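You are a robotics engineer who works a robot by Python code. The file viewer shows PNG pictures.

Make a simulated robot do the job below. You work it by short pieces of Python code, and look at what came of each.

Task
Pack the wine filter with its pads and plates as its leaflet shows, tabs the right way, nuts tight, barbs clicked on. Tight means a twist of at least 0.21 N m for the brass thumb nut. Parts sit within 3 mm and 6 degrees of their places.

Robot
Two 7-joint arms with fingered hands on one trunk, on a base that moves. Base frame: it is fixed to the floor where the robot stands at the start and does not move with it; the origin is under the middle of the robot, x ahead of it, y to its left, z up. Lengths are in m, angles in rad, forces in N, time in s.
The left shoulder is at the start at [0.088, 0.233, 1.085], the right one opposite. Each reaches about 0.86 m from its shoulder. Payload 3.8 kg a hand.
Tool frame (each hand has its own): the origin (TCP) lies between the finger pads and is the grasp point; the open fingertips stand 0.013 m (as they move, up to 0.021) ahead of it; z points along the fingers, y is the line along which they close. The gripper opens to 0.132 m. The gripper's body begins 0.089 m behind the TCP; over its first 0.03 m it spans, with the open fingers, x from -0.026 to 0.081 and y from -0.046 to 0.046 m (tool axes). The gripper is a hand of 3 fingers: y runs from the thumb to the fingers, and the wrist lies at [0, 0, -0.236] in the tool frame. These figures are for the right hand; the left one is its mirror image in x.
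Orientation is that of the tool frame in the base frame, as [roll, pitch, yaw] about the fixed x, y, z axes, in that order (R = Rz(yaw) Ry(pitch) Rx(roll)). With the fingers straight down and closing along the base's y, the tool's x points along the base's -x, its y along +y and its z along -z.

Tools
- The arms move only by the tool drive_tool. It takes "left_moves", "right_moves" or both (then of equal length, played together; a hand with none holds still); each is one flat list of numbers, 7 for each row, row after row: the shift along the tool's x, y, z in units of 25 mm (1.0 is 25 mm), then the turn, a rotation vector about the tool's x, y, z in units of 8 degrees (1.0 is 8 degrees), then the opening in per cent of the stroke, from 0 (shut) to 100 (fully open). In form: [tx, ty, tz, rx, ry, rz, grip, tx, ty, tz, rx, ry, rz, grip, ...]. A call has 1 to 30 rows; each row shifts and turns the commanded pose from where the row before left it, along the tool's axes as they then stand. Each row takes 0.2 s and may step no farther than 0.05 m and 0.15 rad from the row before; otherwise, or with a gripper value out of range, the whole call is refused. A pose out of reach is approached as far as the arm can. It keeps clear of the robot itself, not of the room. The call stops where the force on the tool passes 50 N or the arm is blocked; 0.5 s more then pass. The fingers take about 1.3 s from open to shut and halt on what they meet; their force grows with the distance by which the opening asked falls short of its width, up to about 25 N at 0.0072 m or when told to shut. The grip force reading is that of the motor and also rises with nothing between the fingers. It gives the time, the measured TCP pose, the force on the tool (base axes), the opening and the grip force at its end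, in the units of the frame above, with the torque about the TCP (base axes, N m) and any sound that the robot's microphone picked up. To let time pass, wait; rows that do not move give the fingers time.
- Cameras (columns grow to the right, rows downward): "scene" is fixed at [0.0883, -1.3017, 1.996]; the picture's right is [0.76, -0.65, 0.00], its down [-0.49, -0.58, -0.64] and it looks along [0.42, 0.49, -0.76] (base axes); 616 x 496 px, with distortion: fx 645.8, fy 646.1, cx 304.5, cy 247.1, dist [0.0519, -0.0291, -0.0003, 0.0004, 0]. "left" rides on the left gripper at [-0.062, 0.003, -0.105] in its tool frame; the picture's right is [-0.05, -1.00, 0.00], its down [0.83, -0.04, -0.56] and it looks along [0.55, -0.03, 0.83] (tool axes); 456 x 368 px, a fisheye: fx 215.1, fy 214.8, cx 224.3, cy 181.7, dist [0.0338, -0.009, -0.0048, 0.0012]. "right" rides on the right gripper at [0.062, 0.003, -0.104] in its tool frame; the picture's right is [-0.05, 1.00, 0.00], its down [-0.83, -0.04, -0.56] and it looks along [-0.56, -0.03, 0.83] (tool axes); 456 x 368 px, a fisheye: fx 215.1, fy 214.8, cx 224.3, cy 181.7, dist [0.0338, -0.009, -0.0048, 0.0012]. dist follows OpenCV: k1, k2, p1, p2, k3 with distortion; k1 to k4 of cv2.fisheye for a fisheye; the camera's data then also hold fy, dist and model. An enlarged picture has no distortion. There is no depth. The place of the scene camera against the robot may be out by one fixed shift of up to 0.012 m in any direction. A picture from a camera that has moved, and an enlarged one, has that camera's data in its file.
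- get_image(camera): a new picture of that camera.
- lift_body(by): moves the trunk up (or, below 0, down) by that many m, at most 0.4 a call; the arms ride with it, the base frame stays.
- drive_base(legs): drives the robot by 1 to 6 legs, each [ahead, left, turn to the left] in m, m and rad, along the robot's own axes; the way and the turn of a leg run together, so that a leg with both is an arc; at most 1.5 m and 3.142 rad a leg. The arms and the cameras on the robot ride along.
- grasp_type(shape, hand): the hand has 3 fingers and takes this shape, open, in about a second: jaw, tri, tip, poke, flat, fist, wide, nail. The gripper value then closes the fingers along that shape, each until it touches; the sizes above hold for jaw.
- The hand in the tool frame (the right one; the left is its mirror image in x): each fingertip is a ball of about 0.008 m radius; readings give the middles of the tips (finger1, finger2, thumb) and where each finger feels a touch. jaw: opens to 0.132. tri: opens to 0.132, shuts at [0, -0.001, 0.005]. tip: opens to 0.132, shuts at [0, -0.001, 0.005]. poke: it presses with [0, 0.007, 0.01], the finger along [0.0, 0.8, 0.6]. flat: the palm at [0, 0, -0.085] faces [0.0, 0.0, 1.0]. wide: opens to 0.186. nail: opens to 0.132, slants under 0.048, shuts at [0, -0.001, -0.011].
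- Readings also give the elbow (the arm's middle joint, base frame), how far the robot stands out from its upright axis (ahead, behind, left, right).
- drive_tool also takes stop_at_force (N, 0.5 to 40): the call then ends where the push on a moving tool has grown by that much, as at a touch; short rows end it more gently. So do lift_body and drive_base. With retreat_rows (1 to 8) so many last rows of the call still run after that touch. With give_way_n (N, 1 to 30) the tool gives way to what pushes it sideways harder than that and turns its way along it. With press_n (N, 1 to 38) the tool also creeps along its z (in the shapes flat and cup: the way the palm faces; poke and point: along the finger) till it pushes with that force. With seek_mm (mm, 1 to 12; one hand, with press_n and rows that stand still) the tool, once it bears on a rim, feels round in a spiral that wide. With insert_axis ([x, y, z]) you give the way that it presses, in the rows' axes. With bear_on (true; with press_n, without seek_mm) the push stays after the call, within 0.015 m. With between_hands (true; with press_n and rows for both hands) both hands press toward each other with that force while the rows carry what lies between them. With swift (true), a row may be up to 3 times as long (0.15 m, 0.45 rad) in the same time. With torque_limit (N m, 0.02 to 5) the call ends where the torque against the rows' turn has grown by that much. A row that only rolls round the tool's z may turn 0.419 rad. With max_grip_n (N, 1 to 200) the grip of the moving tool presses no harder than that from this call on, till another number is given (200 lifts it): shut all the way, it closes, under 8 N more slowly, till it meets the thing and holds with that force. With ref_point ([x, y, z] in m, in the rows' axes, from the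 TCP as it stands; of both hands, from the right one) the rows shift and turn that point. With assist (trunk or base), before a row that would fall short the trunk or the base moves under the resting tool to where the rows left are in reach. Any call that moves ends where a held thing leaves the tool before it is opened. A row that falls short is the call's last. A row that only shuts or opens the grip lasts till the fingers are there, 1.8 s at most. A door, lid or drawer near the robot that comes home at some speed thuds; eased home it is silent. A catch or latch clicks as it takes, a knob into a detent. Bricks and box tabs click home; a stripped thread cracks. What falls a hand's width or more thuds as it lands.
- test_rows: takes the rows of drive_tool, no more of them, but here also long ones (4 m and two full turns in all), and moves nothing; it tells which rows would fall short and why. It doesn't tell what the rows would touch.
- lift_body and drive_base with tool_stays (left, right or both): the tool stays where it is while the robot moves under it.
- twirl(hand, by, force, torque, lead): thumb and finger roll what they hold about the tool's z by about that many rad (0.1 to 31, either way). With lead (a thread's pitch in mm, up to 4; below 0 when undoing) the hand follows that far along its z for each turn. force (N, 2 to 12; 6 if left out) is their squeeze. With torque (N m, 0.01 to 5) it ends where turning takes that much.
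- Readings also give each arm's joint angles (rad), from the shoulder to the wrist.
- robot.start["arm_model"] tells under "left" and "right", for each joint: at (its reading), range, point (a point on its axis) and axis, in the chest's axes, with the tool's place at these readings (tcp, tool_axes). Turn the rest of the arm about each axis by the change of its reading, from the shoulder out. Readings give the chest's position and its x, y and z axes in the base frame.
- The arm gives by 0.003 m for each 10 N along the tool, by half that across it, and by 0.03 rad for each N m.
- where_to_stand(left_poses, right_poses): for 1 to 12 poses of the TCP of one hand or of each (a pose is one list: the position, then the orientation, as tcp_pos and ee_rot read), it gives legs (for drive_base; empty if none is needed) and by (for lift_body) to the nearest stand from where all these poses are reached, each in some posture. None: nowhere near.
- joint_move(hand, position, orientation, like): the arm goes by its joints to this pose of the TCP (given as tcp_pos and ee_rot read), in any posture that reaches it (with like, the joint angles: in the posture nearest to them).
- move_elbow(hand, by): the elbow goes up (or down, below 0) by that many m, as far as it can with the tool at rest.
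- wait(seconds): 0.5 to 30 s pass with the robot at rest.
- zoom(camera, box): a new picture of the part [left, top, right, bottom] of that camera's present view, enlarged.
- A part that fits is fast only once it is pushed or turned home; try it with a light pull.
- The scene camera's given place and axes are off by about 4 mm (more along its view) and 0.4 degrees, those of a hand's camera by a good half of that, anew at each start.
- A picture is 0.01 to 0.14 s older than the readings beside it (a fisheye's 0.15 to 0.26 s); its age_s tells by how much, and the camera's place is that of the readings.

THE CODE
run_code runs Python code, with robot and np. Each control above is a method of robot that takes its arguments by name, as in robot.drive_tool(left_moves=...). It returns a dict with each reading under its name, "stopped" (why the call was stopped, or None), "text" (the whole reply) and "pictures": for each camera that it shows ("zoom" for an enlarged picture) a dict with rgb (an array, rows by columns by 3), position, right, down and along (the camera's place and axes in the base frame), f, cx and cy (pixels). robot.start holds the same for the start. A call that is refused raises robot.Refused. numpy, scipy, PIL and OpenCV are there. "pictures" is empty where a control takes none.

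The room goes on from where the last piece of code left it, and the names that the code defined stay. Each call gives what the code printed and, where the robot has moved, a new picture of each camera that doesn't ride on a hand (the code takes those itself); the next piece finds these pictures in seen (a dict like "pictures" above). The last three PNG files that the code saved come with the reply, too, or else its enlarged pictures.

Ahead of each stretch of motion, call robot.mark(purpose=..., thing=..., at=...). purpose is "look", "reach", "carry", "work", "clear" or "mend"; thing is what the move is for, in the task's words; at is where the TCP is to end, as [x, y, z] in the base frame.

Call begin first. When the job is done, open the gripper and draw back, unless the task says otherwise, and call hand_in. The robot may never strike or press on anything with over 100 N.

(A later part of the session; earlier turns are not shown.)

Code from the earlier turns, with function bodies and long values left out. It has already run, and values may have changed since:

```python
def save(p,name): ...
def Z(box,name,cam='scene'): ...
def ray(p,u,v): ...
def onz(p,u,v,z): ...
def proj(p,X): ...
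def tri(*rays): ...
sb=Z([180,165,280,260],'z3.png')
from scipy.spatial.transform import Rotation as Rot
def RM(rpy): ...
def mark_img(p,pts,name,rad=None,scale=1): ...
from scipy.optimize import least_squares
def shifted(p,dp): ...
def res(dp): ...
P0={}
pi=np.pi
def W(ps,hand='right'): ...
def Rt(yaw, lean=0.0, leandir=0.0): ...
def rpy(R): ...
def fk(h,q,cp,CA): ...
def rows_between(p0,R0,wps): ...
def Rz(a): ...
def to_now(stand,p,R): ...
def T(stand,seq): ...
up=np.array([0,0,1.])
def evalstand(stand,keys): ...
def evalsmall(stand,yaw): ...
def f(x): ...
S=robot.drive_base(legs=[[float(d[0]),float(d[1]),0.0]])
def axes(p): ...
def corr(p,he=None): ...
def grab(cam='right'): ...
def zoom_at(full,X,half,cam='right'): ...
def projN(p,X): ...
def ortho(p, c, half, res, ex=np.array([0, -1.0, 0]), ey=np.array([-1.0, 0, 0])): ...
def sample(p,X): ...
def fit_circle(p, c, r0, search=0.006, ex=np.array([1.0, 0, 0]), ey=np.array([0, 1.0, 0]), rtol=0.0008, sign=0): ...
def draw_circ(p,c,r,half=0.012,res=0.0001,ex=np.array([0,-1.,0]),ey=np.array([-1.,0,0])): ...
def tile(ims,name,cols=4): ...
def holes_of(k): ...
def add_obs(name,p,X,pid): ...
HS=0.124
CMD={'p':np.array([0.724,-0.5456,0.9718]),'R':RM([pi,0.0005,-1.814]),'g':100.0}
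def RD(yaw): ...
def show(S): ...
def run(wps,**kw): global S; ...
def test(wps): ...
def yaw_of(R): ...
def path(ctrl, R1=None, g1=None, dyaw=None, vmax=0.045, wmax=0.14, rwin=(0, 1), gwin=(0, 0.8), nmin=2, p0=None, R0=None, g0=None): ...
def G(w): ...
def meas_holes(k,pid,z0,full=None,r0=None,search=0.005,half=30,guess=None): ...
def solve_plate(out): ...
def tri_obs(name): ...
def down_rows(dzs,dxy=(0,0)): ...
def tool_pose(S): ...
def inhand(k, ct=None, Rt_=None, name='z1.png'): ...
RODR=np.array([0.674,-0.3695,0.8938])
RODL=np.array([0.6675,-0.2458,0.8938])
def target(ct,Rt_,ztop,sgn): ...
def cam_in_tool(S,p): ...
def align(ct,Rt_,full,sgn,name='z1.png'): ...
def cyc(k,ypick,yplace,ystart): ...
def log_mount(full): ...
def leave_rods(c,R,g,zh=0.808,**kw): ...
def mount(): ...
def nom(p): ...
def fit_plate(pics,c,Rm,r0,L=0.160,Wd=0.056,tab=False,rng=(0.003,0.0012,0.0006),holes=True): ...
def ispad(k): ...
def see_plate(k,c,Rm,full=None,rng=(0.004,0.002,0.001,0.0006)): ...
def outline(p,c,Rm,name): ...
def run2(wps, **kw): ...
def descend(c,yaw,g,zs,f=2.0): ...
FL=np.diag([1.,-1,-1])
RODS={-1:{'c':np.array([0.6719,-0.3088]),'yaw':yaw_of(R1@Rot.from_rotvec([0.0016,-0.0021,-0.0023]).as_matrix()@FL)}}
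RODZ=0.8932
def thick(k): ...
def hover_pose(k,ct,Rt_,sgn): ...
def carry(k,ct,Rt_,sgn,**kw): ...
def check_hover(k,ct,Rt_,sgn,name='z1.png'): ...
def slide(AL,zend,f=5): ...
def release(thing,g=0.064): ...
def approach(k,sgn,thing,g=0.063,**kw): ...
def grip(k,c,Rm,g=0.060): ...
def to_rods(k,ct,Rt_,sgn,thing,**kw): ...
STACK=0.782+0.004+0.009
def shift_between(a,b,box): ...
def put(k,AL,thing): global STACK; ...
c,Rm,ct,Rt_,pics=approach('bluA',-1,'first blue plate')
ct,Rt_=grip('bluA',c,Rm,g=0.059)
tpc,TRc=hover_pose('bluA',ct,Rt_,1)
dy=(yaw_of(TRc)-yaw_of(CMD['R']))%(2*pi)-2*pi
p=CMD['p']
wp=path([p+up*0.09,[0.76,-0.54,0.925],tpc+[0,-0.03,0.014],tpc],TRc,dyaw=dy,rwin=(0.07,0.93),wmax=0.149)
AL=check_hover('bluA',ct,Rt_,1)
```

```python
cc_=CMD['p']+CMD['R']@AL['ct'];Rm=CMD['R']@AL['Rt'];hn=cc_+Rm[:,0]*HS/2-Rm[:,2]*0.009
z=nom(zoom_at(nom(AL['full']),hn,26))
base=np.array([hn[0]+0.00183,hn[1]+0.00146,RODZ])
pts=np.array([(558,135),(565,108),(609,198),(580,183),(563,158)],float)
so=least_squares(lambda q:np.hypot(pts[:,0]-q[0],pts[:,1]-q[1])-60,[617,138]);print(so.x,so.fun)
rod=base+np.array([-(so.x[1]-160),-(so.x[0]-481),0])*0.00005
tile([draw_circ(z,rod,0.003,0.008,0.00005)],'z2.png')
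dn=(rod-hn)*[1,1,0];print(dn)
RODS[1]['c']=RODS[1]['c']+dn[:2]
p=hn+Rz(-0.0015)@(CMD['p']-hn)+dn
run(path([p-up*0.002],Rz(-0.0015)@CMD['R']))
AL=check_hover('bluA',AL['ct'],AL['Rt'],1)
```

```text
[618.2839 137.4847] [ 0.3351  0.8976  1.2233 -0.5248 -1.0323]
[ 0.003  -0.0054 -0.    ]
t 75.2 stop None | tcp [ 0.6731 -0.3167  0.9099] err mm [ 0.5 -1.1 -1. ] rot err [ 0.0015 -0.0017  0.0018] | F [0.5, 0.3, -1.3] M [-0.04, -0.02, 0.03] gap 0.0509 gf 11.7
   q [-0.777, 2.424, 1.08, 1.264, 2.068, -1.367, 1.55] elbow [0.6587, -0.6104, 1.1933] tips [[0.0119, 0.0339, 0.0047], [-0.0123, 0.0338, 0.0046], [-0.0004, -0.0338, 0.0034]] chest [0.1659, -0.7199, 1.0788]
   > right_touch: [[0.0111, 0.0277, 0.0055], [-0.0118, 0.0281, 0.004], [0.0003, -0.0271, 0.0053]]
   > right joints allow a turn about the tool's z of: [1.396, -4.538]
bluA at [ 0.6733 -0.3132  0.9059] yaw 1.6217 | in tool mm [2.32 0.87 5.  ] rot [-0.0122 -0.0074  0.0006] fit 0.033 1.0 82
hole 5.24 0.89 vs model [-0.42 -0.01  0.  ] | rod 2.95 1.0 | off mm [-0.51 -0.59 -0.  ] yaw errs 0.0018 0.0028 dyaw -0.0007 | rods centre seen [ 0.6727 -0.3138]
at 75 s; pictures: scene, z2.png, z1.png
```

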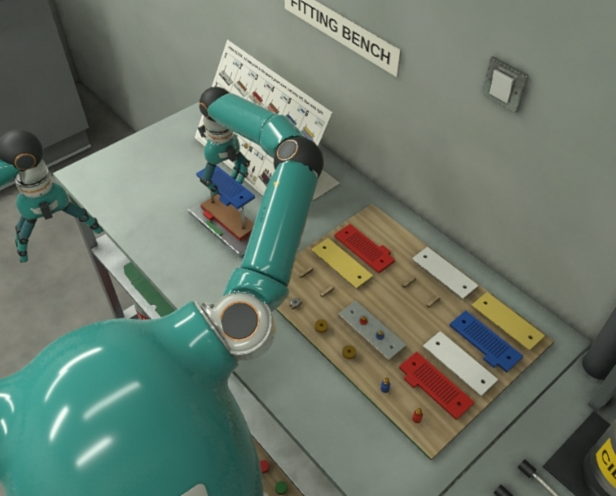

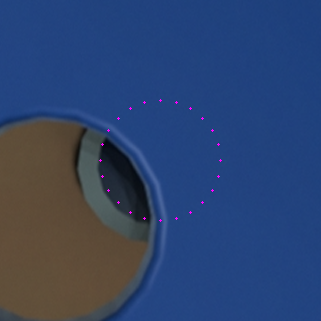

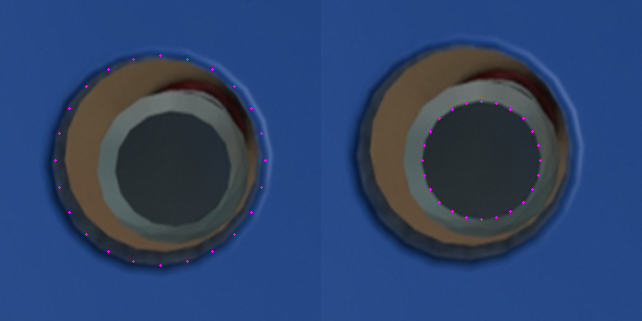

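```python
RODS[1]['c']=np.array([0.6728,-0.3135])
print(STACK)
robot.mark(purpose='carry',thing='first blue plate',at=[0.672,-0.316,0.814])
put('bluA',AL,'first blue plate')
sb2=Z([180,165,280,260],'z1.png'); Z([400,50,456,130],'z2.png','left');
```

```text
0.799
t 77.8 stop stopped in row 7 (right hand): the force on the tool changed by as much as was asked; the commanded pose now lies on the row's line, as far along as the tool got | tcp [ 0.6718 -0.3158  0.8806] err mm [0. 0. 0.] rot err [0. 0. 0.] | F [0.7, 0.5, -0.4] M [0.01, 0.0, 0.01] gap 0.0509 gf 12.0
   q [-0.82, 2.435, 1.058, 1.288, 2.068, -1.292, 1.557] elbow [0.6616, -0.6095, 1.1857] tips [[0.0119, 0.0339, 0.0047], [-0.0123, 0.0338, 0.0046], [-0.0004, -0.0338, 0.0034]] chest [0.1659, -0.7199, 1.0787]
   > right_touch: [[0.0113, 0.0291, 0.0051], [-0.0119, 0.0274, 0.0057], [0.0007, -0.0281, 0.0049]]
   > right joints allow a turn about the tool's z of: [1.571, -4.538]
   > stopped in row 7 (right hand): the force on the tool changed by as much as was asked; the commanded pose now lies on the row's line, as far along as the tool got
bluA at [ 0.6735 -0.3147  0.8779] yaw 1.6113 | in tool mm [1.36 1.57 2.72] rot [-0.0034  0.0278  0.0101] fit 0.037 0.78 82
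Traceback (most recent call last):
  File "code51", line 5, in <module>
    put('bluA',AL,'first blue plate')
    ~~~^^^^^^^^^^^^^^^^^^^^^^^^^^^^^^
  File "code46", line 10, in put
    assert z<zend+0.004 and tilt<0.06 and S['right_finger_gap']>0.046,'stopped early'
           ^^^^^^^^^^^^^^^^^^^^^^^^^^^^^^^^^^^^^^^^^^^^^^^^^^^^^^^^^^
AssertionError: stopped early
at 78 s; pictures: scene, r.png
```

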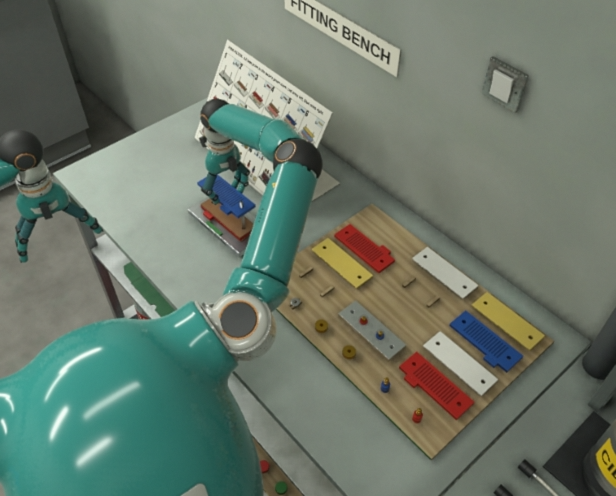

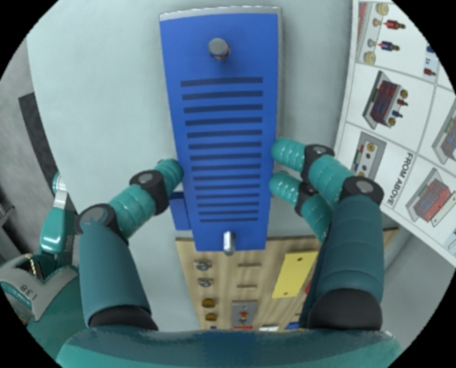

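```python
full=grab()
c,Rm,ct,Rt_,pics=see_plate('bluA',CMD['p']+CMD['R']@np.array([0.00136,0.00157,0.0027]),CMD['R']@Rot.from_rotvec([-0.0034,0.0278,0.0101]).as_matrix()@FL,full,rng=(0.003,0.0012,0.0006))
ims=[];rr=[]
for s in (1,-1):
    h=c+Rm[:,0]*s*HS/2; X=np.array([h[0],h[1],RODZ]); z=nom(zoom_at(nom(full),(X+h)/2,30))
    cc,r,e,g=fit_circle(z,X,0.003,0.004,rtol=0.0004); print('hole',h,'rod',cc,r,g,np.round((cc-h)*1000,2)); ims.append(draw_circ(z,cc,r,0.012,0.00006)); rr.append(cc)
    save(z,'z2.png' if s>0 else 'z3.png')
tile(ims,'z1.png'); d=rr[0]-rr[1]; print(np.arctan2(d[1],d[0]),np.linalg.norm(d),(rr[0]+rr[1])/2)
```

```text
bluA at [ 0.6735 -0.3147  0.8779] yaw 1.6114 | in tool mm [1.37 1.57 2.73] rot [-0.0034  0.0274  0.01  ] fit 0.034 0.81 82
hole [ 0.671  -0.2528  0.8797] rod [ 0.6692 -0.2513  0.8932] 0.0029517737605220763 1.0 [-1.78  1.53 13.53]
hole [ 0.676  -0.3766  0.8761] rod [ 0.6753 -0.3748  0.8932] 0.0029380461927642483 0.9777777777777777 [-0.73  1.8  17.13]
1.6199843921517132 0.12372815773418071 [ 0.6723 -0.313   0.8932]
at 78 s; pictures: z2.png, z3.png, z1.png
```

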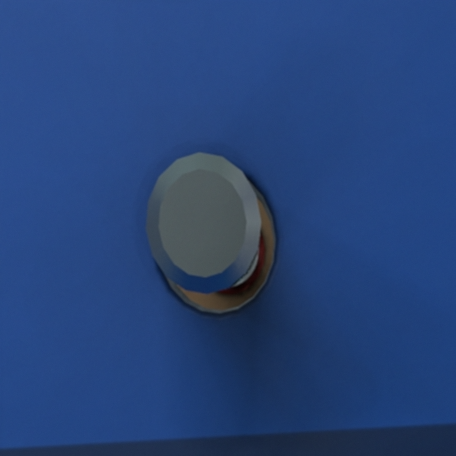

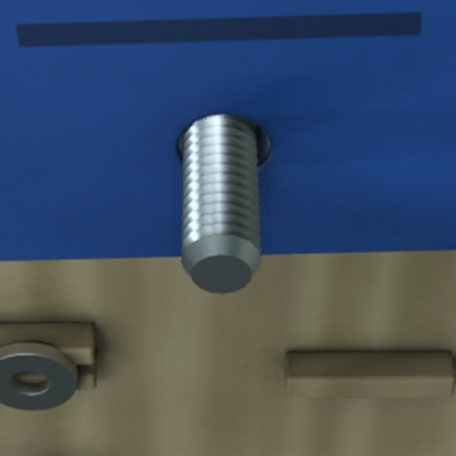

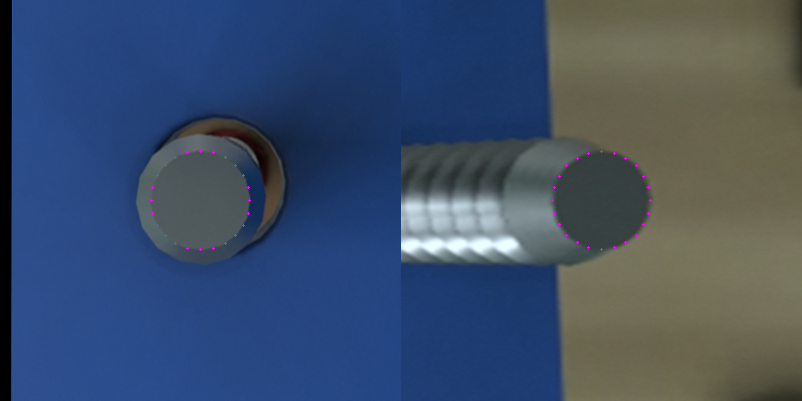

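```python
c0=CMD['p']+CMD['R']@AL['ct'];Rm0=CMD['R']@AL['Rt']
outline(pics[0],c0,Rm0,'z1.png'); outline(pics[1],c0,Rm0,'z2.png')
c,Rm,ct,Rt_,pics=see_plate('bluA',c0,Rm0,full,rng=(0.001,0.0006,0.0004))
for s,cc in zip((1,-1),rr): print(np.round((cc-(c+Rm[:,0]*s*HS/2))*1000,2))
r=robot.wait(seconds=0.5); print(r['right_mean force'] if 'right_mean force' in r else r['text'],r['right_moment'])
```

```text
bluA at [ 0.6728 -0.3138  0.8757] yaw 1.6208 | in tool mm [2.29 0.87 4.93] rot [-0.0107 -0.0084  0.0008] fit 0.021 1.0 82
[-0.44  0.64 17.95]
[-0.55  0.9  17.11]
[0.01, 0.62, -0.91] [0.01, -0.04, 0.01]
at 78 s; pictures: scene, z1.png, z2.png
```

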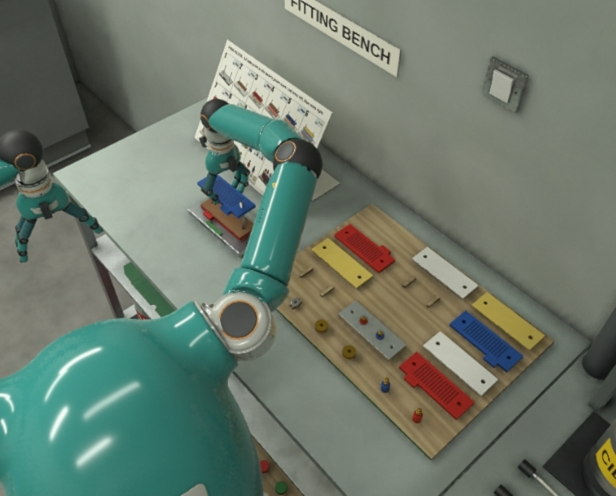

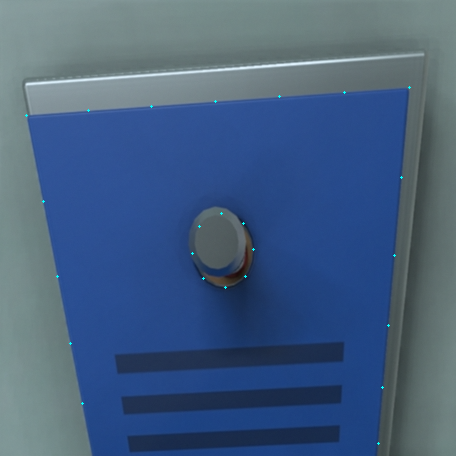

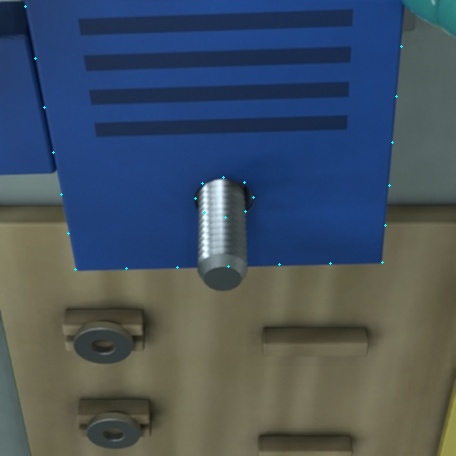

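```python
def put(k,AL,thing,cont=False,f=7):
    global STACK
    zt=STACK+thick(k)+AL['ct'][2]; zend=max(0.8072,zt+0.0005)
    if not cont: slide(AL,zend,f)
    else:
        p=AL['p']; zs=[z for z in np.r_[p[2]-0.003,np.arange(p[2]-0.02,zend+0.006,-0.02),zend+0.004,zend+0.0015,zend] if zend<=z<p[2]]
        run2([(np.array([p[0],p[1],z]),AL['R'],0.0) for z in zs],stop_at_force=f)
    full=grab(); save(full,'r.png')
    z=S['right_tcp_pos'][2]
    c,Rm,ct,Rt_,pics=see_plate(k,CMD['p']+CMD['R']@AL['ct'],CMD['R']@AL['Rt'],full,rng=(0.001,0.0006,0.0004))
    tilt=np.linalg.norm(Rot.from_matrix(Rt_@FL).as_rotvec()[:2])
    assert z<zend+0.004 and tilt<0.06 and S['right_finger_gap']>0.046,'stopped early'
    STACK+=thick(k)
AL['p']=CMD['p']+np.array([-0.0005,0.0007,0]); AL['R']=Rz(-0.0007)@CMD['R']
put('bluA',AL,'first blue plate',cont=True)
sb2=Z([180,165,280,260],'z1.png'); Z([400,50,456,130],'z2.png','left');
print(shift_between(sb,sb2,(75,215,125,275)),shift_between(sb,sb2,(330,440,380,484)))
```

```text
t 81.9 stop None | tcp [ 0.6712 -0.3136  0.8126] err mm [-0.3  1.9 -0.9] rot err [ 0.0005 -0.0017  0.0062] | F [-0.5, 0.4, -0.3] M [-0.04, 0.0, 0.01] gap 0.0509 gf 11.3
   q [-0.948, 2.487, 1.023, 1.276, 2.079, -1.133, 1.55] elbow [0.6554, -0.5881, 1.162] tips [[0.0119, 0.0339, 0.0047], [-0.0123, 0.0338, 0.0046], [-0.0004, -0.0338, 0.0034]] chest [0.1659, -0.7199, 1.0788]
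   > right_touch: [[0.0125, 0.0277, 0.0049], [-0.012, 0.028, 0.0047], [0.0, -0.0273, 0.0049]]
   > right joints allow a turn about the tool's z of: [1.396, -4.538]
bluA at [ 0.6722 -0.3131  0.8085] yaw 1.6197 | in tool mm [2.29 0.8  5.03] rot [-0.0125 -0.0088  0.0011] fit 0.045 0.98 82
(0, 0, 0.99) (-8, -7, 0.51)
at 82 s; pictures: scene, r.png, z1.png, z2.png
```

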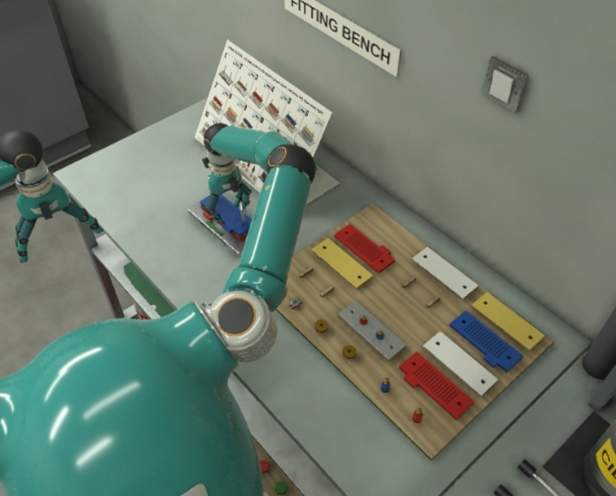

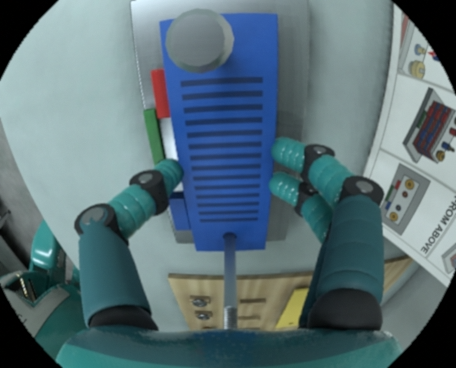

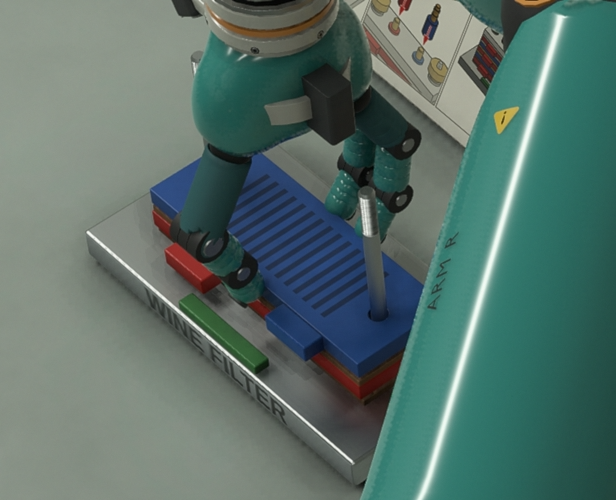

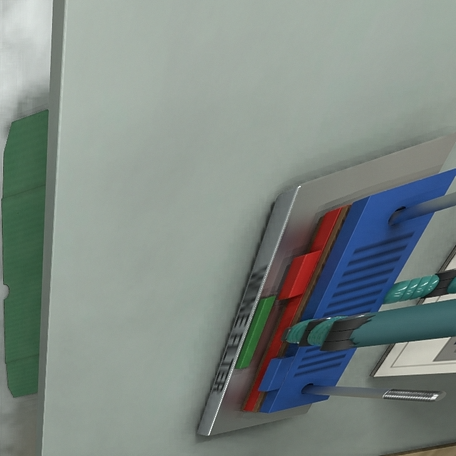

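```python
def approach(k,sgn,thing,g=0.063,**kw):
    c=P0[k][0]+(np.array([0.0012,-0.0005,0]) if sgn<0 else np.array([0.003,-0.005,0])); yaw=sgn*pi/2+0.017
    wp=leave_rods(c,RD(yaw),G(g),**kw); t=test(wp).split('\n')[0]; assert 'every' in t,t
    robot.mark(purpose='reach',thing=thing,at=[float(c[0]),float(c[1]),0.784])
    run(wp); assert S['stopped'] is None
    full=grab(); log_mount(full)
    r=see_plate(k,np.array([c[0],c[1],0.7805 if ispad(k) else 0.777]),Rz(yaw),full); outline(r[4][2],r[0],r[1],'z1.png')
    return r
def grip(k,c,Rm,g=0.060,dx=0.0):
    yaw=yaw_of(Rm); cc=c-RD(yaw)[:,1]*0.0004+[dx,0,0]
    if ispad(k):
        ze=c[2]+0.0034; descend(cc,yaw,G(g),[0.798,0.790,ze+0.003,ze+0.001,ze],f=2.5)
    else:
        descend(cc,yaw,G(g),[0.798,0.790,0.7865,0.785,0.784,0.783,0.782,0.781,0.780,0.779],f=2.2)
        assert S['stopped'] and S['right_tcp_pos'][2]<0.7862, 'touch not as expected'
        CMD['p'][2]-=0.001
    assert CMD['p'][2]<0.7862
    run([(CMD['p'],CMD['R'],0.0)],max_grip_n=10 if ispad(k) else (12 if k!='top' else 18))
    full=grab(); log_mount(full)
    c,Rm,ct,Rt_,pics=see_plate(k,c,Rm,full); outline(pics[2],c,Rm,'z2.png')
    tilt=np.linalg.norm(Rot.from_matrix(Rt_@FL).as_rotvec()[:2])
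    assert 0.048<S['right_finger_gap']<0.055 and tilt<0.06 and abs(ct[1])<0.003,'grip not as expected'
    return ct,Rt_
release('first blue plate')
c,Rm,ct,Rt_,pics=approach('yelA',1,'first yellow pad')
sb2=Z([180,165,280,260],'z2.png'); print(shift_between(sb,sb2,(75,215,125,275)),shift_between(sb,sb2,(330,440,380,484)))
```

```text
t 83.0 stop None | tcp [ 0.6721 -0.3144  0.8151] err mm [0.6 1.1 1.6] rot err [ 0.0025 -0.0016  0.0062] | F [0.0, -0.1, -0.1] M [-0.05, -0.02, 0.01] gap 0.0634 gf 0.1
   q [-0.946, 2.487, 1.023, 1.276, 2.079, -1.133, 1.55] elbow [0.6554, -0.5881, 1.162] tips [[0.0114, 0.0398, 0.0047], [-0.012, 0.04, 0.0047], [0.0005, -0.0414, 0.0034]] chest [0.1658, -0.72, 1.0788]
   > right_mean force: [0.2, -0.03, -0.31]
   > right joints allow a turn about the tool's z of: [1.396, -4.538]
t 85.8 stop None | tcp [ 0.8014 -0.608   0.8095] err mm [ 0.7 -1.2  1.5] rot err [-0.002  -0.0026  0.0032] | F [-0.2, 0.2, -0.8] M [-0.02, -0.01, -0.03] gap 0.0635 gf 0.0
   q [-0.702, 1.506, 0.915, 1.794, 1.641, -1.351, 1.309] elbow [0.7037, -0.8852, 1.1098] tips [[0.0114, 0.0398, 0.0047], [-0.012, 0.04, 0.0047], [0.0005, -0.0414, 0.0034]] chest [0.1645, -0.721, 1.0759]
   > right joints allow a turn about the tool's z of: [1.571, -4.189]
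yelA at [ 0.7993 -0.6043  0.7785] yaw 1.5835 | in tool mm [ 2.45 -1.44 29.46] rot [-0.0073 -0.0018  0.0043] fit 0.033 0.98 122
(0, 0, 0.99) (0, 0, 0.99)
at 86 s; pictures: scene, z1.png, z2.png
```

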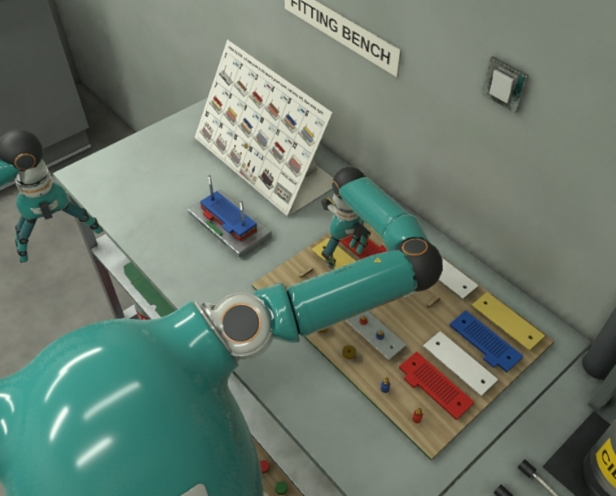

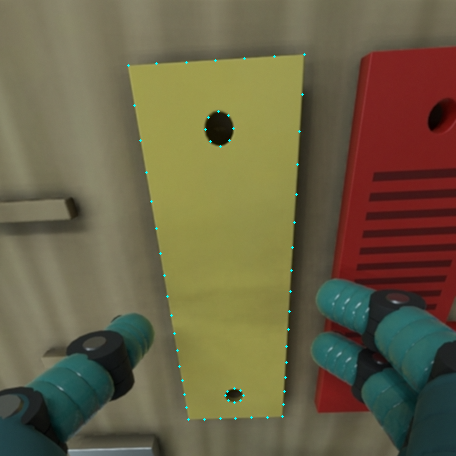

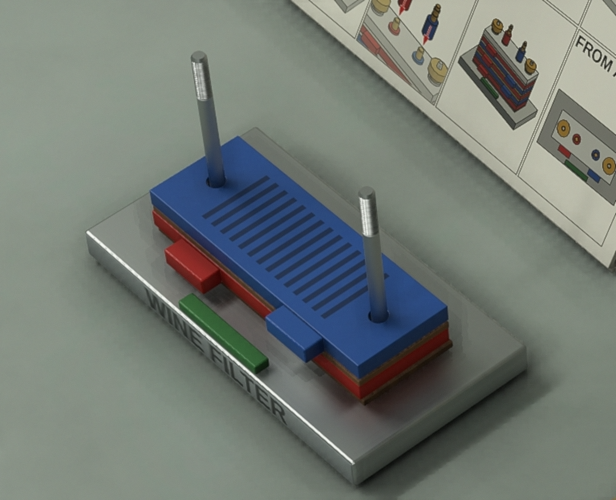

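```python
RODS[1]['c']=np.array([0.6725,-0.3132])
ct,Rt_=grip('yelA',c,Rm,g=0.0578)
AL=to_rods('yelA',ct,Rt_,1,'first yellow pad')
```

```text
t 87.5 stop None | tcp [ 0.7997 -0.6026  0.7836] err mm [0.8 1.7 1.7] rot err [-0.002  -0.0036 -0.0005] | F [0.1, 0.4, 1.7] M [0.01, -0.06, 0.0] gap 0.0578 gf 0.0
   q [-0.679, 1.539, 0.808, 1.784, 1.632, -1.26, 1.332] elbow [0.7033, -0.8736, 1.1087] tips [[0.0114, 0.0374, 0.004], [-0.012, 0.0368, 0.0051], [-0.0004, -0.0382, 0.0036]] chest [0.1645, -0.721, 1.0759]
   > right_touch: [[0.0127, 0.0384, 0.0148], -, -]
   > right joints allow a turn about the tool's z of: [1.571, -4.189]
t 88.5 stop None | tcp [ 0.7996 -0.603   0.7836] err mm [0.7 1.3 1.7] rot err [-0.002  -0.0036 -0.0005] | F [0.6, -0.5, 1.1] M [0.02, 0.01, -0.01] gap 0.051 gf 10.1
   q [-0.681, 1.538, 0.808, 1.785, 1.63, -1.26, 1.333] elbow [0.7071, -0.8732, 1.109] tips [[0.0121, 0.0337, 0.0054], [-0.0113, 0.0345, 0.005], [-0.0001, -0.0345, 0.0049]] chest [0.1644, -0.721, 1.0759]
   > right_mean force: [0.27, 0.03, 0.47]
   > right_touch: [[0.0119, 0.0291, 0.006], [-0.0112, 0.0283, 0.0058], [0.0, -0.0279, 0.0043]]
   > right joints allow a turn about the tool's z of: [1.571, -4.189]
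yelA at [ 0.7996 -0.6063  0.7791] yaw 1.5806 | in tool mm [-2.01  0.7   2.8 ] rot [-0.0009 -0.0029  0.0029] fit 0.035 0.95 122
t 91.2 stop None | tcp [ 0.6741 -0.3127  0.9076] err mm [ 2.4 -1.5  1.6] rot err [-0.0008 -0.0003  0.0013] | F [0.0, 0.6, -0.1] M [-0.01, 0.02, -0.04] gap 0.0505 gf 9.5
   q [-0.777, 2.442, 1.065, 1.246, 2.08, -1.356, 1.541] elbow [0.657, -0.6054, 1.1936] tips [[0.0121, 0.0337, 0.0054], [-0.0113, 0.0345, 0.005], [-0.0001, -0.0345, 0.0049]] chest [0.1645, -0.7209, 1.0758]
   > right_touch: [[0.0115, 0.0277, 0.0046], [-0.0127, 0.028, 0.0054], [0.0005, -0.0283, 0.0042]]
   > right joints allow a turn about the tool's z of: [1.571, -4.538]
yelA at [ 0.6725 -0.3131  0.903 ] yaw 1.6228 | in tool mm [-1.92  0.68  2.97] rot [0.0034 0.0055 0.0028] fit 0.045 0.93 122
hole 5.03 1.0 vs model [ 0.13 -0.1   0.  ] | rod 2.93 1.0 | off mm [-1.98  1.19 -0.  ] yaw errs 0.0013 0.0008 dyaw -0.0009 | rods centre seen [ 0.6705 -0.3119]
at 91 s; pictures: scene, z2.png, z1.png
```

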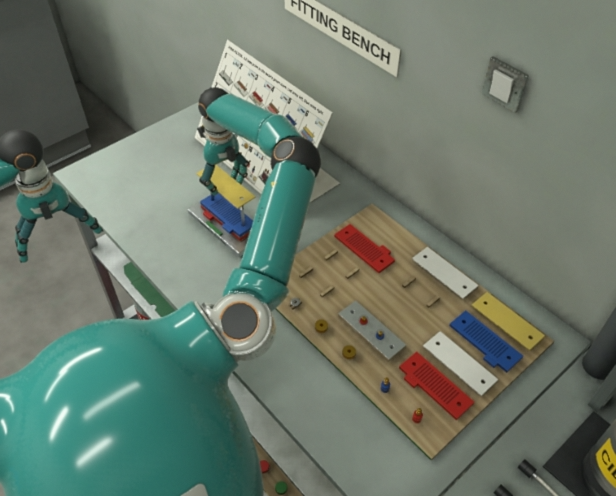

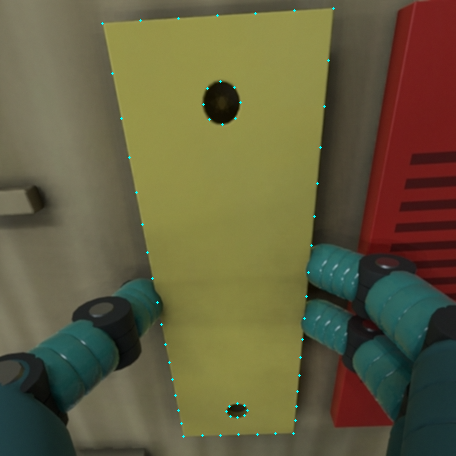

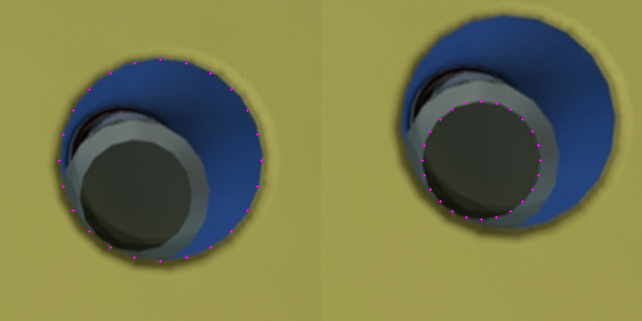

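```python
def settle(k,AL,sgn,gain=0.75,dz=0.003):
    p=CMD['p']+(AL['p']-CMD['p'])*gain-up*dz
    run(path([p],AL['R']))
    return check_hover(k,AL['ct'],AL['Rt'],sgn)
AL=settle('yelA',AL,1)
```

```text
t 92.1 stop None | tcp [ 0.672  -0.3107  0.9037] err mm [ 1.8 -0.4  0.7] rot err [0.0011 0.0008 0.0012] | F [0.1, 0.2, 0.5] M [-0.04, 0.03, 0.02] gap 0.0505 gf 9.5
   q [-0.782, 2.443, 1.063, 1.25, 2.079, -1.346, 1.545] elbow [0.6543, -0.6043, 1.1894] tips [[0.0121, 0.0337, 0.0054], [-0.0113, 0.0345, 0.005], [-0.0001, -0.0345, 0.0049]] chest [0.1645, -0.721, 1.0758]
   > right_touch: [[0.0111, 0.0281, 0.0048], [-0.0116, 0.0275, 0.0051], [0.0002, -0.0278, 0.0048]]
   > right joints allow a turn about the tool's z of: [1.571, -4.538]
yelA at [ 0.671  -0.3122  0.9   ] yaw 1.6219 | in tool mm [-1.93  0.71  2.97] rot [0.0034 0.0057 0.0029] fit 0.054 0.92 122
hole 5.03 1.0 vs model [ 0.1  -0.09  0.  ] | rod 2.91 1.0 | off mm [-0.82 -0.3  -0.  ] yaw errs 0.0012 0.0014 dyaw -0.0002 | rods centre seen [ 0.6702 -0.3125]
at 92 s; pictures: scene, z1.png
```

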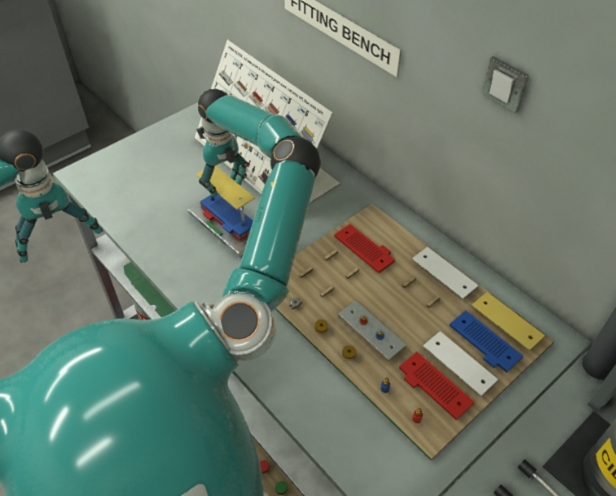

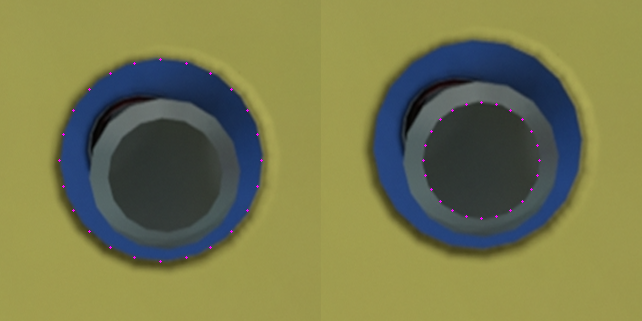

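```python
put('yelA',AL,'first yellow pad')
sb2=Z([180,165,280,260],'z1.png')
```

```text
t 94.7 stop stopped in row 7 (right hand): the force on the tool changed by as much as was asked; the commanded pose now lies on the row's line, as far along as the tool got | tcp [ 0.6649 -0.31    0.8711] err mm [0. 0. 0.] rot err [0. 0. 0.] | F [-5.2, -0.2, -0.8] M [-0.01, -0.05, -0.01] gap 0.0351 gf 9.7
   q [-0.853, 2.452, 1.082, 1.278, 2.059, -1.278, 1.567] elbow [0.6587, -0.6009, 1.1804] tips [[0.0124, 0.0223, 0.0039], [-0.012, 0.021, 0.0041], [0.0, -0.0254, 0.0045]] chest [0.1646, -0.7206, 1.0758]
   > right_touch: [[0.0122, 0.0316, -0.0196], [-0.0107, 0.032, -0.0189], [0.0002, -0.0201, 0.0014]]
   > right joints allow a turn about the tool's z of: [1.571, -4.538]
   > stopped in row 7 (right hand): the force on the tool changed by as much as was asked; the commanded pose now lies on the row's line, as far along as the tool got
yelA at [ 0.6703 -0.3124  0.8685] yaw 1.619 | in tool mm [-1.81  0.85  2.56] rot [0.0155 0.0092 0.0055] fit 0.093 0.83 122
Traceback (most recent call last):
  File "code58", line 2, in <module>
    put('yelA',AL,'first yellow pad')
    ~~~^^^^^^^^^^^^^^^^^^^^^^^^^^^^^^
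  File "code54", line 13, in put
    assert z<zend+0.004 and tilt<0.06 and S['right_finger_gap']>0.046,'stopped early'
           ^^^^^^^^^^^^^^^^^^^^^^^^^^^^^^^^^^^^^^^^^^^^^^^^^^^^^^^^^^
AssertionError: stopped early
at 95 s; pictures: scene, r.png
```

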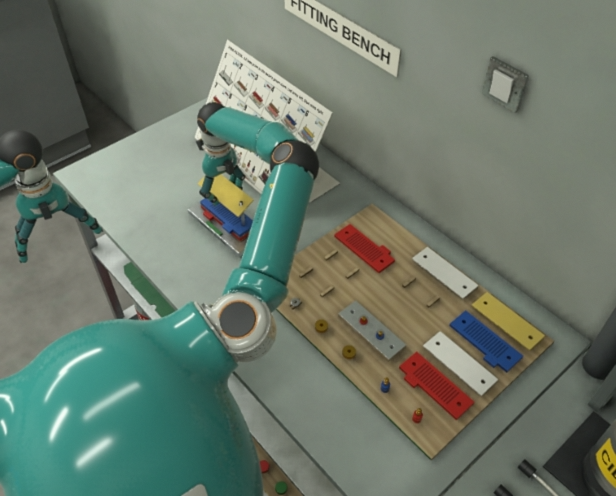

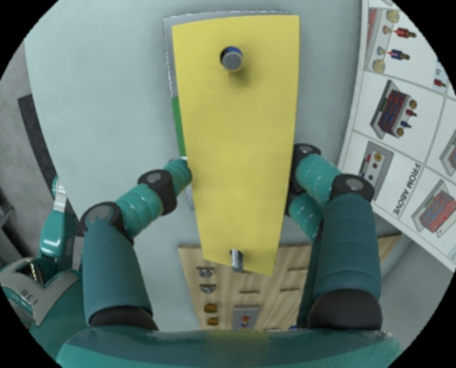

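```python
sb2=Z([180,165,280,260],'z1.png'); print(shift_between(sb,sb2,(75,215,125,275)),shift_between(sb,sb2,(330,440,380,484)))
full=grab(); print(full['position'],cam_in_tool(S,full))
save(zoom_at(full,np.array(S['right_tcp_pos'])+[0,0.01,0],120),'z2.png')
Z([400,50,456,130],'z3.png','left')
print(S['text']); print(CMD)
ims=[];rr=[]
for X in (RODL,RODR):
    X=np.array([X[0]+0.0013,X[1]-0.005,0.8938]); z=zoom_at(full,X,30)
    cc,r,e,g=fit_circle(z,X,0.003,0.006,rtol=0.0004); print('rod',cc,r,g)
```

```text
(0, 0, 0.99) (-5, -4, 0.63)
[ 0.6648 -0.2486  0.9758] (array([ 0.0616,  0.0031, -0.1045]), array([-0.4517, -0.4753,  1.5725]))
clock: 94.7
left_tcp_pos: [0.2634, -0.3353, 1.0198]
left_ee_rot: [3.141, -0.001, -1.814]
left_contact_force: [0.0, 0.2, 0.6]
left_moment: [0.0, -0.03, 0.03]
left_finger_gap: 0.132
left_grasp_force: 0.1
left_shape: jaw
left_fingertips: [[-0.0116, 0.074, 0.0042], [0.0122, 0.074, 0.0048], [-0.0005, -0.0757, 0.0043]]
left_joint angles: [2.178, 0.71, -1.051, 1.686, -1.307, 1.855, -0.045]
left_elbow: [-0.0181, -0.3082, 1.1688]
right_tcp_pos: [0.6649, -0.31, 0.8711]
right_ee_rot: [-3.138, -0.003, 1.629]
right_contact_force: [-5.2, -0.2, -0.8]
right_moment: [-0.01, -0.05, -0.01]
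right_finger_gap: 0.0351
right_grasp_force: 9.7
right_shape: jaw
right_fingertips: [[0.0124, 0.0223, 0.0039], [-0.012, 0.021, 0.0041], [0.0, -0.0254, 0.0045]]
right_touch: [[0.0122, 0.0316, -0.0196], [-0.0107, 0.032, -0.0189], [0.0002, -0.0201, 0.0014]]
right_joint angles: [-0.853, 2.452, 1.082, 1.278, 2.059, -1.278, 1.567]
right_elbow: [0.6587, -0.6009, 1.1804]
right joints allow a turn about the tool's z of: [1.571, -4.538]
trunk travel left (down, up): [-0.377, 0.105]
robot x, y, heading: [0.1533, -0.7615, 1.329]
stands out: [0.647, 0.28, 0.342, 0.525]
chest position: [0.1646, -0.7206, 1.0758]
chest axes: [[0.2151, 0.8682, -0.4472], [-0.9707, 0.2403, -0.0004], [0.1071, 0.4341, 0.8945]]
stops so far: 1
stopped in row 7 (right hand): the force on the tool changed by as much as was asked; the commanded pose now lies on the row's line, as far along as the tool got
{'p': array([ 0.6693, -0.3106,  0.8711]), 'R': array([[-0.0538,  0.9986, -0.001 ],
       [ 0.9985,  0.0538,  0.0028],
       [ 0.0029, -0.0009, -1.    ]]), 'g': 0.0}
rod [ 0.6679 -0.2485  0.8938] 0.0029187945566323727 0.7
rod [ 0.6743 -0.3747  0.8938] 0.002944137429939707 0.9888888888888889
at 95 s; pictures: z1.png, z2.png, z3.png
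```

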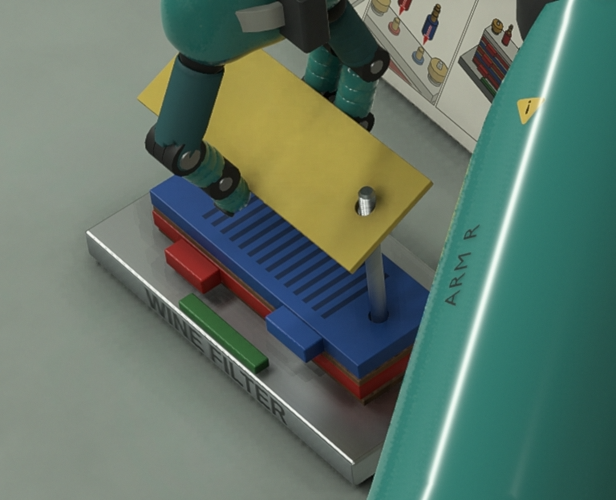

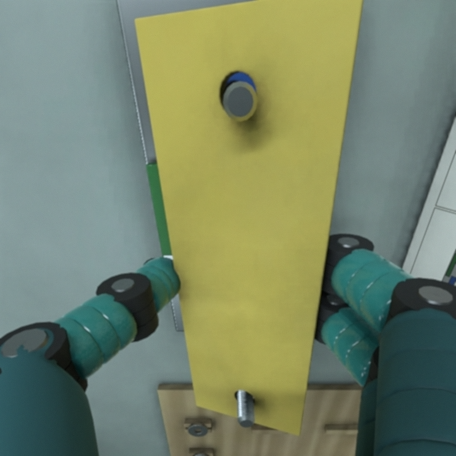

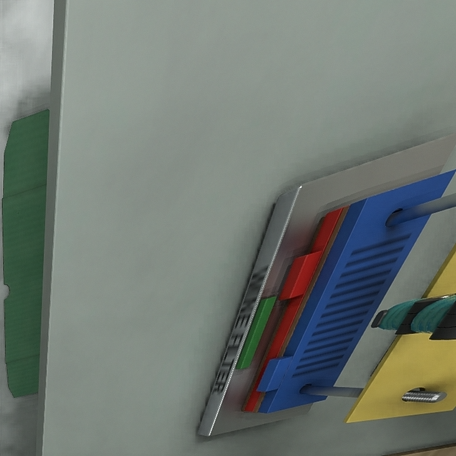

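```python
robot.mark(purpose='mend',thing='first yellow pad',at=[0.671,-0.311,0.826])
CMD['p']=np.array([0.6645,-0.3103,0.8705])
run([(CMD['p'],CMD['R'],G(0.039)),(CMD['p']+[0.002,0,0],CMD['R'],G(0.042)),(CMD['p']+[0.004,0,0],CMD['R'],G(0.042))])
sb2=Z([180,165,280,260],'z1.png')
full=grab(); save(zoom_at(full,np.array(S['right_tcp_pos'])+[0,0.01,0],120),'z2.png')
```

```text
t 97.0 stop None | tcp [ 0.6712 -0.3103  0.8722] err mm [2.7 0.  1.7] rot err [-0.003   0.0026  0.0054] | F [-4.1, 0.0, -0.8] M [0.03, 0.02, -0.01] gap 0.0443 gf 0.1
   q [-0.855, 2.452, 1.082, 1.257, 2.066, -1.288, 1.546] elbow [0.6587, -0.6009, 1.1804] tips [[0.0123, 0.0267, 0.0041], [-0.0124, 0.0277, 0.0045], [-0.0001, -0.0325, 0.0057]] chest [0.1648, -0.7205, 1.0758]
   > right_touch: [-, -, [-0.0002, -0.0271, 0.0019]]
   > right joints allow a turn about the tool's z of: [1.571, -4.538]
at 97 s; pictures: scene, z1.png, z2.png
```

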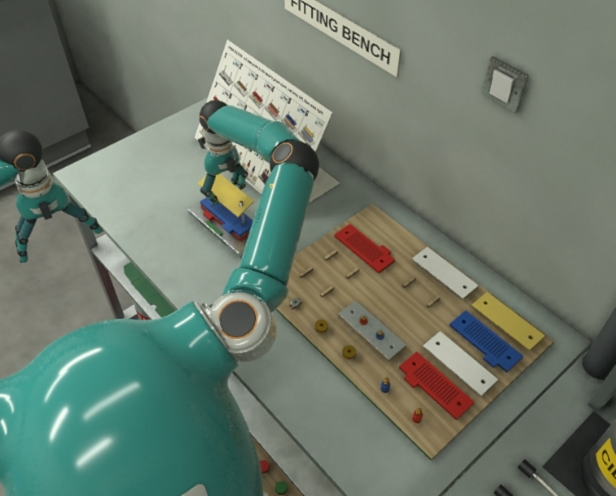

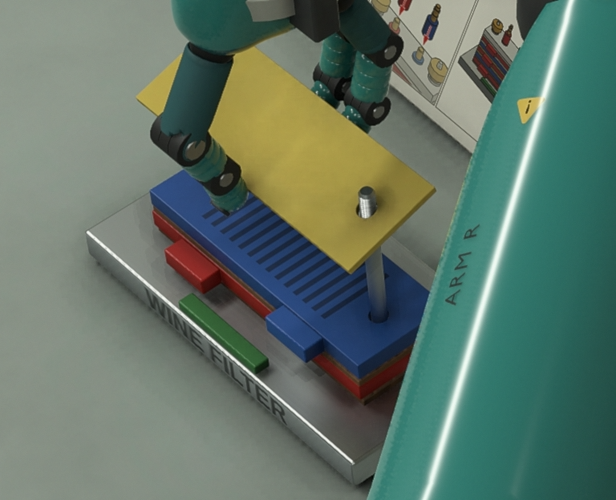

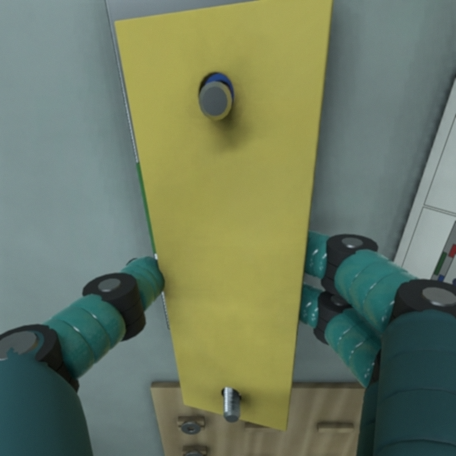

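```python
run([(CMD['p']+[-0.0015,0,0],CMD['R'],G(0.048)),(CMD['p']+[-0.0015,0,0],CMD['R'],G(0.048))])
sb2=Z([180,165,280,260],'z1.png')
full=grab(); save(zoom_at(full,np.array(S['right_tcp_pos'])+[0,0.01,0],120),'z2.png')
```

```text
t 97.7 stop None | tcp [ 0.6707 -0.3099  0.8722] err mm [3.7 0.4 1.7] rot err [-0.001   0.0027  0.0044] | F [-2.7, -0.8, 0.0] M [0.0, -0.01, -0.01] gap 0.0474 gf 0.0
   q [-0.853, 2.456, 1.082, 1.257, 2.066, -1.288, 1.548] elbow [0.6573, -0.6023, 1.1819] tips [[0.0116, 0.0317, 0.0053], [-0.0113, 0.0315, 0.005], [0.0001, -0.0328, 0.0033]] chest [0.165, -0.7205, 1.0758]
   > right_touch: [-, -, [-0.0001, -0.026, 0.0019]]
   > right joints allow a turn about the tool's z of: [1.571, -4.538]
at 98 s; pictures: scene, z1.png, z2.png
```

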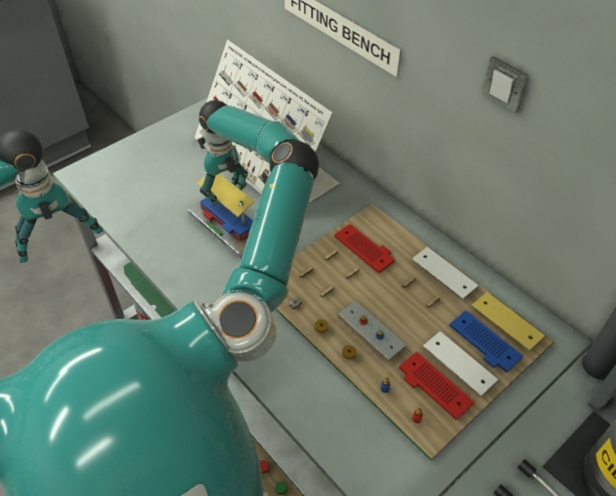

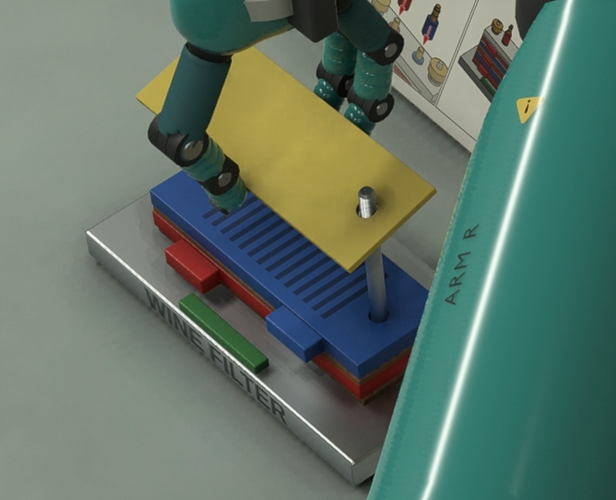

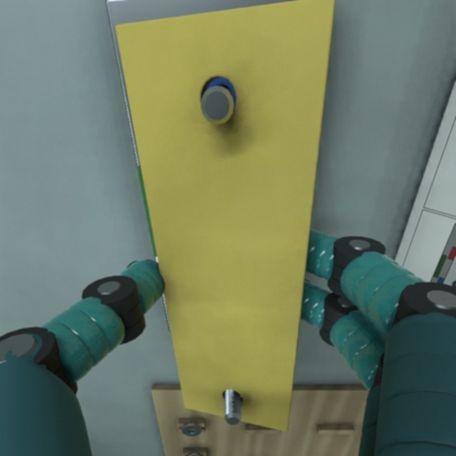

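```python
run([(CMD['p']+[-0.002,0,0],CMD['R'],G(0.048)),(CMD['p']+[-0.003,0,0],CMD['R'],G(0.048))])
sb2=Z([180,165,280,260],'z1.png')
full=grab(); save(zoom_at(full,np.array(S['right_tcp_pos'])+[0,0.01,0],120),'z2.png')
```

```text
t 98.5 stop None | tcp [ 0.67   -0.3097  0.8734] err mm [6.  0.6 2.9] rot err [-0.001   0.0027  0.0044] | F [-1.6, -0.3, 0.1] M [0.03, 0.01, 0.01] gap 0.047 gf 0.0
   q [-0.85, 2.454, 1.08, 1.264, 2.065, -1.286, 1.555] elbow [0.658, -0.6022, 1.1816] tips [[0.0121, 0.0322, 0.0047], [-0.0122, 0.0314, 0.0042], [-0.0001, -0.0313, 0.0037]] chest [0.1651, -0.7205, 1.0758]
   > right_touch: [-, -, [0.0003, -0.0248, 0.0022]]
   > right joints allow a turn about the tool's z of: [1.571, -4.538]
at 99 s; pictures: scene, z1.png, z2.png
```

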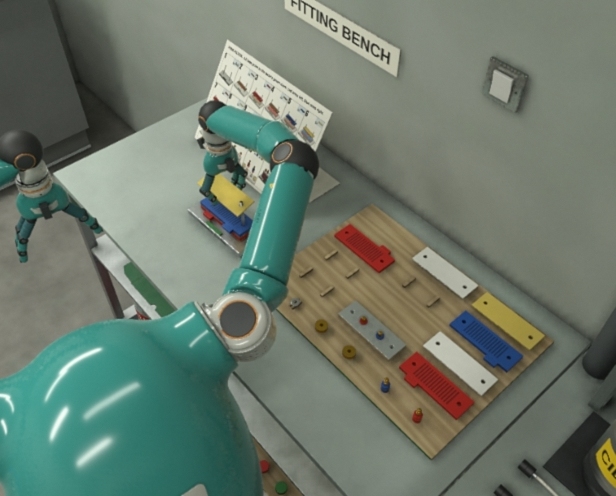

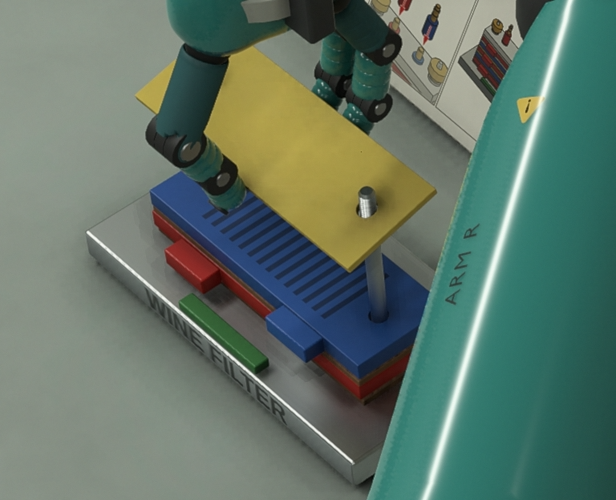

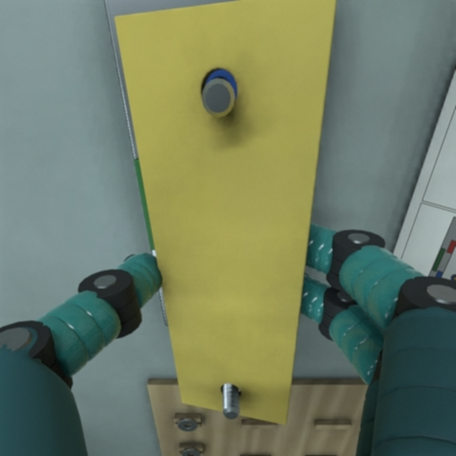

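```python
CMD['p']=CMD['p']+np.array([0.0068,0,0])
run([(CMD['p']+[-0.002,0,0],CMD['R'],G(0.048)),(CMD['p']+[-0.003,0,0],CMD['R'],G(0.048))])
sb2=Z([180,165,280,260],'z1.png')
full=grab(); save(zoom_at(full,np.array(S['right_tcp_pos'])+[0,0.01,0],120),'z2.png')
```

```text
t 99.3 stop None | tcp [ 0.666  -0.3096  0.8718] err mm [-1.8  0.7  1.3] rot err [-0.001   0.0027  0.0044] | F [0.6, 0.8, 0.5] M [0.01, 0.01, 0.01] gap 0.048 gf 0.1
   q [-0.848, 2.454, 1.079, 1.274, 2.061, -1.281, 1.566] elbow [0.6549, -0.6025, 1.1784] tips [[0.0121, 0.0322, 0.0047], [-0.0122, 0.0314, 0.0042], [-0.0001, -0.0313, 0.0037]] chest [0.1652, -0.7203, 1.0752]
   > right joints allow a turn about the tool's z of: [1.396, -4.538]
at 99 s; pictures: scene, z1.png, z2.png
```

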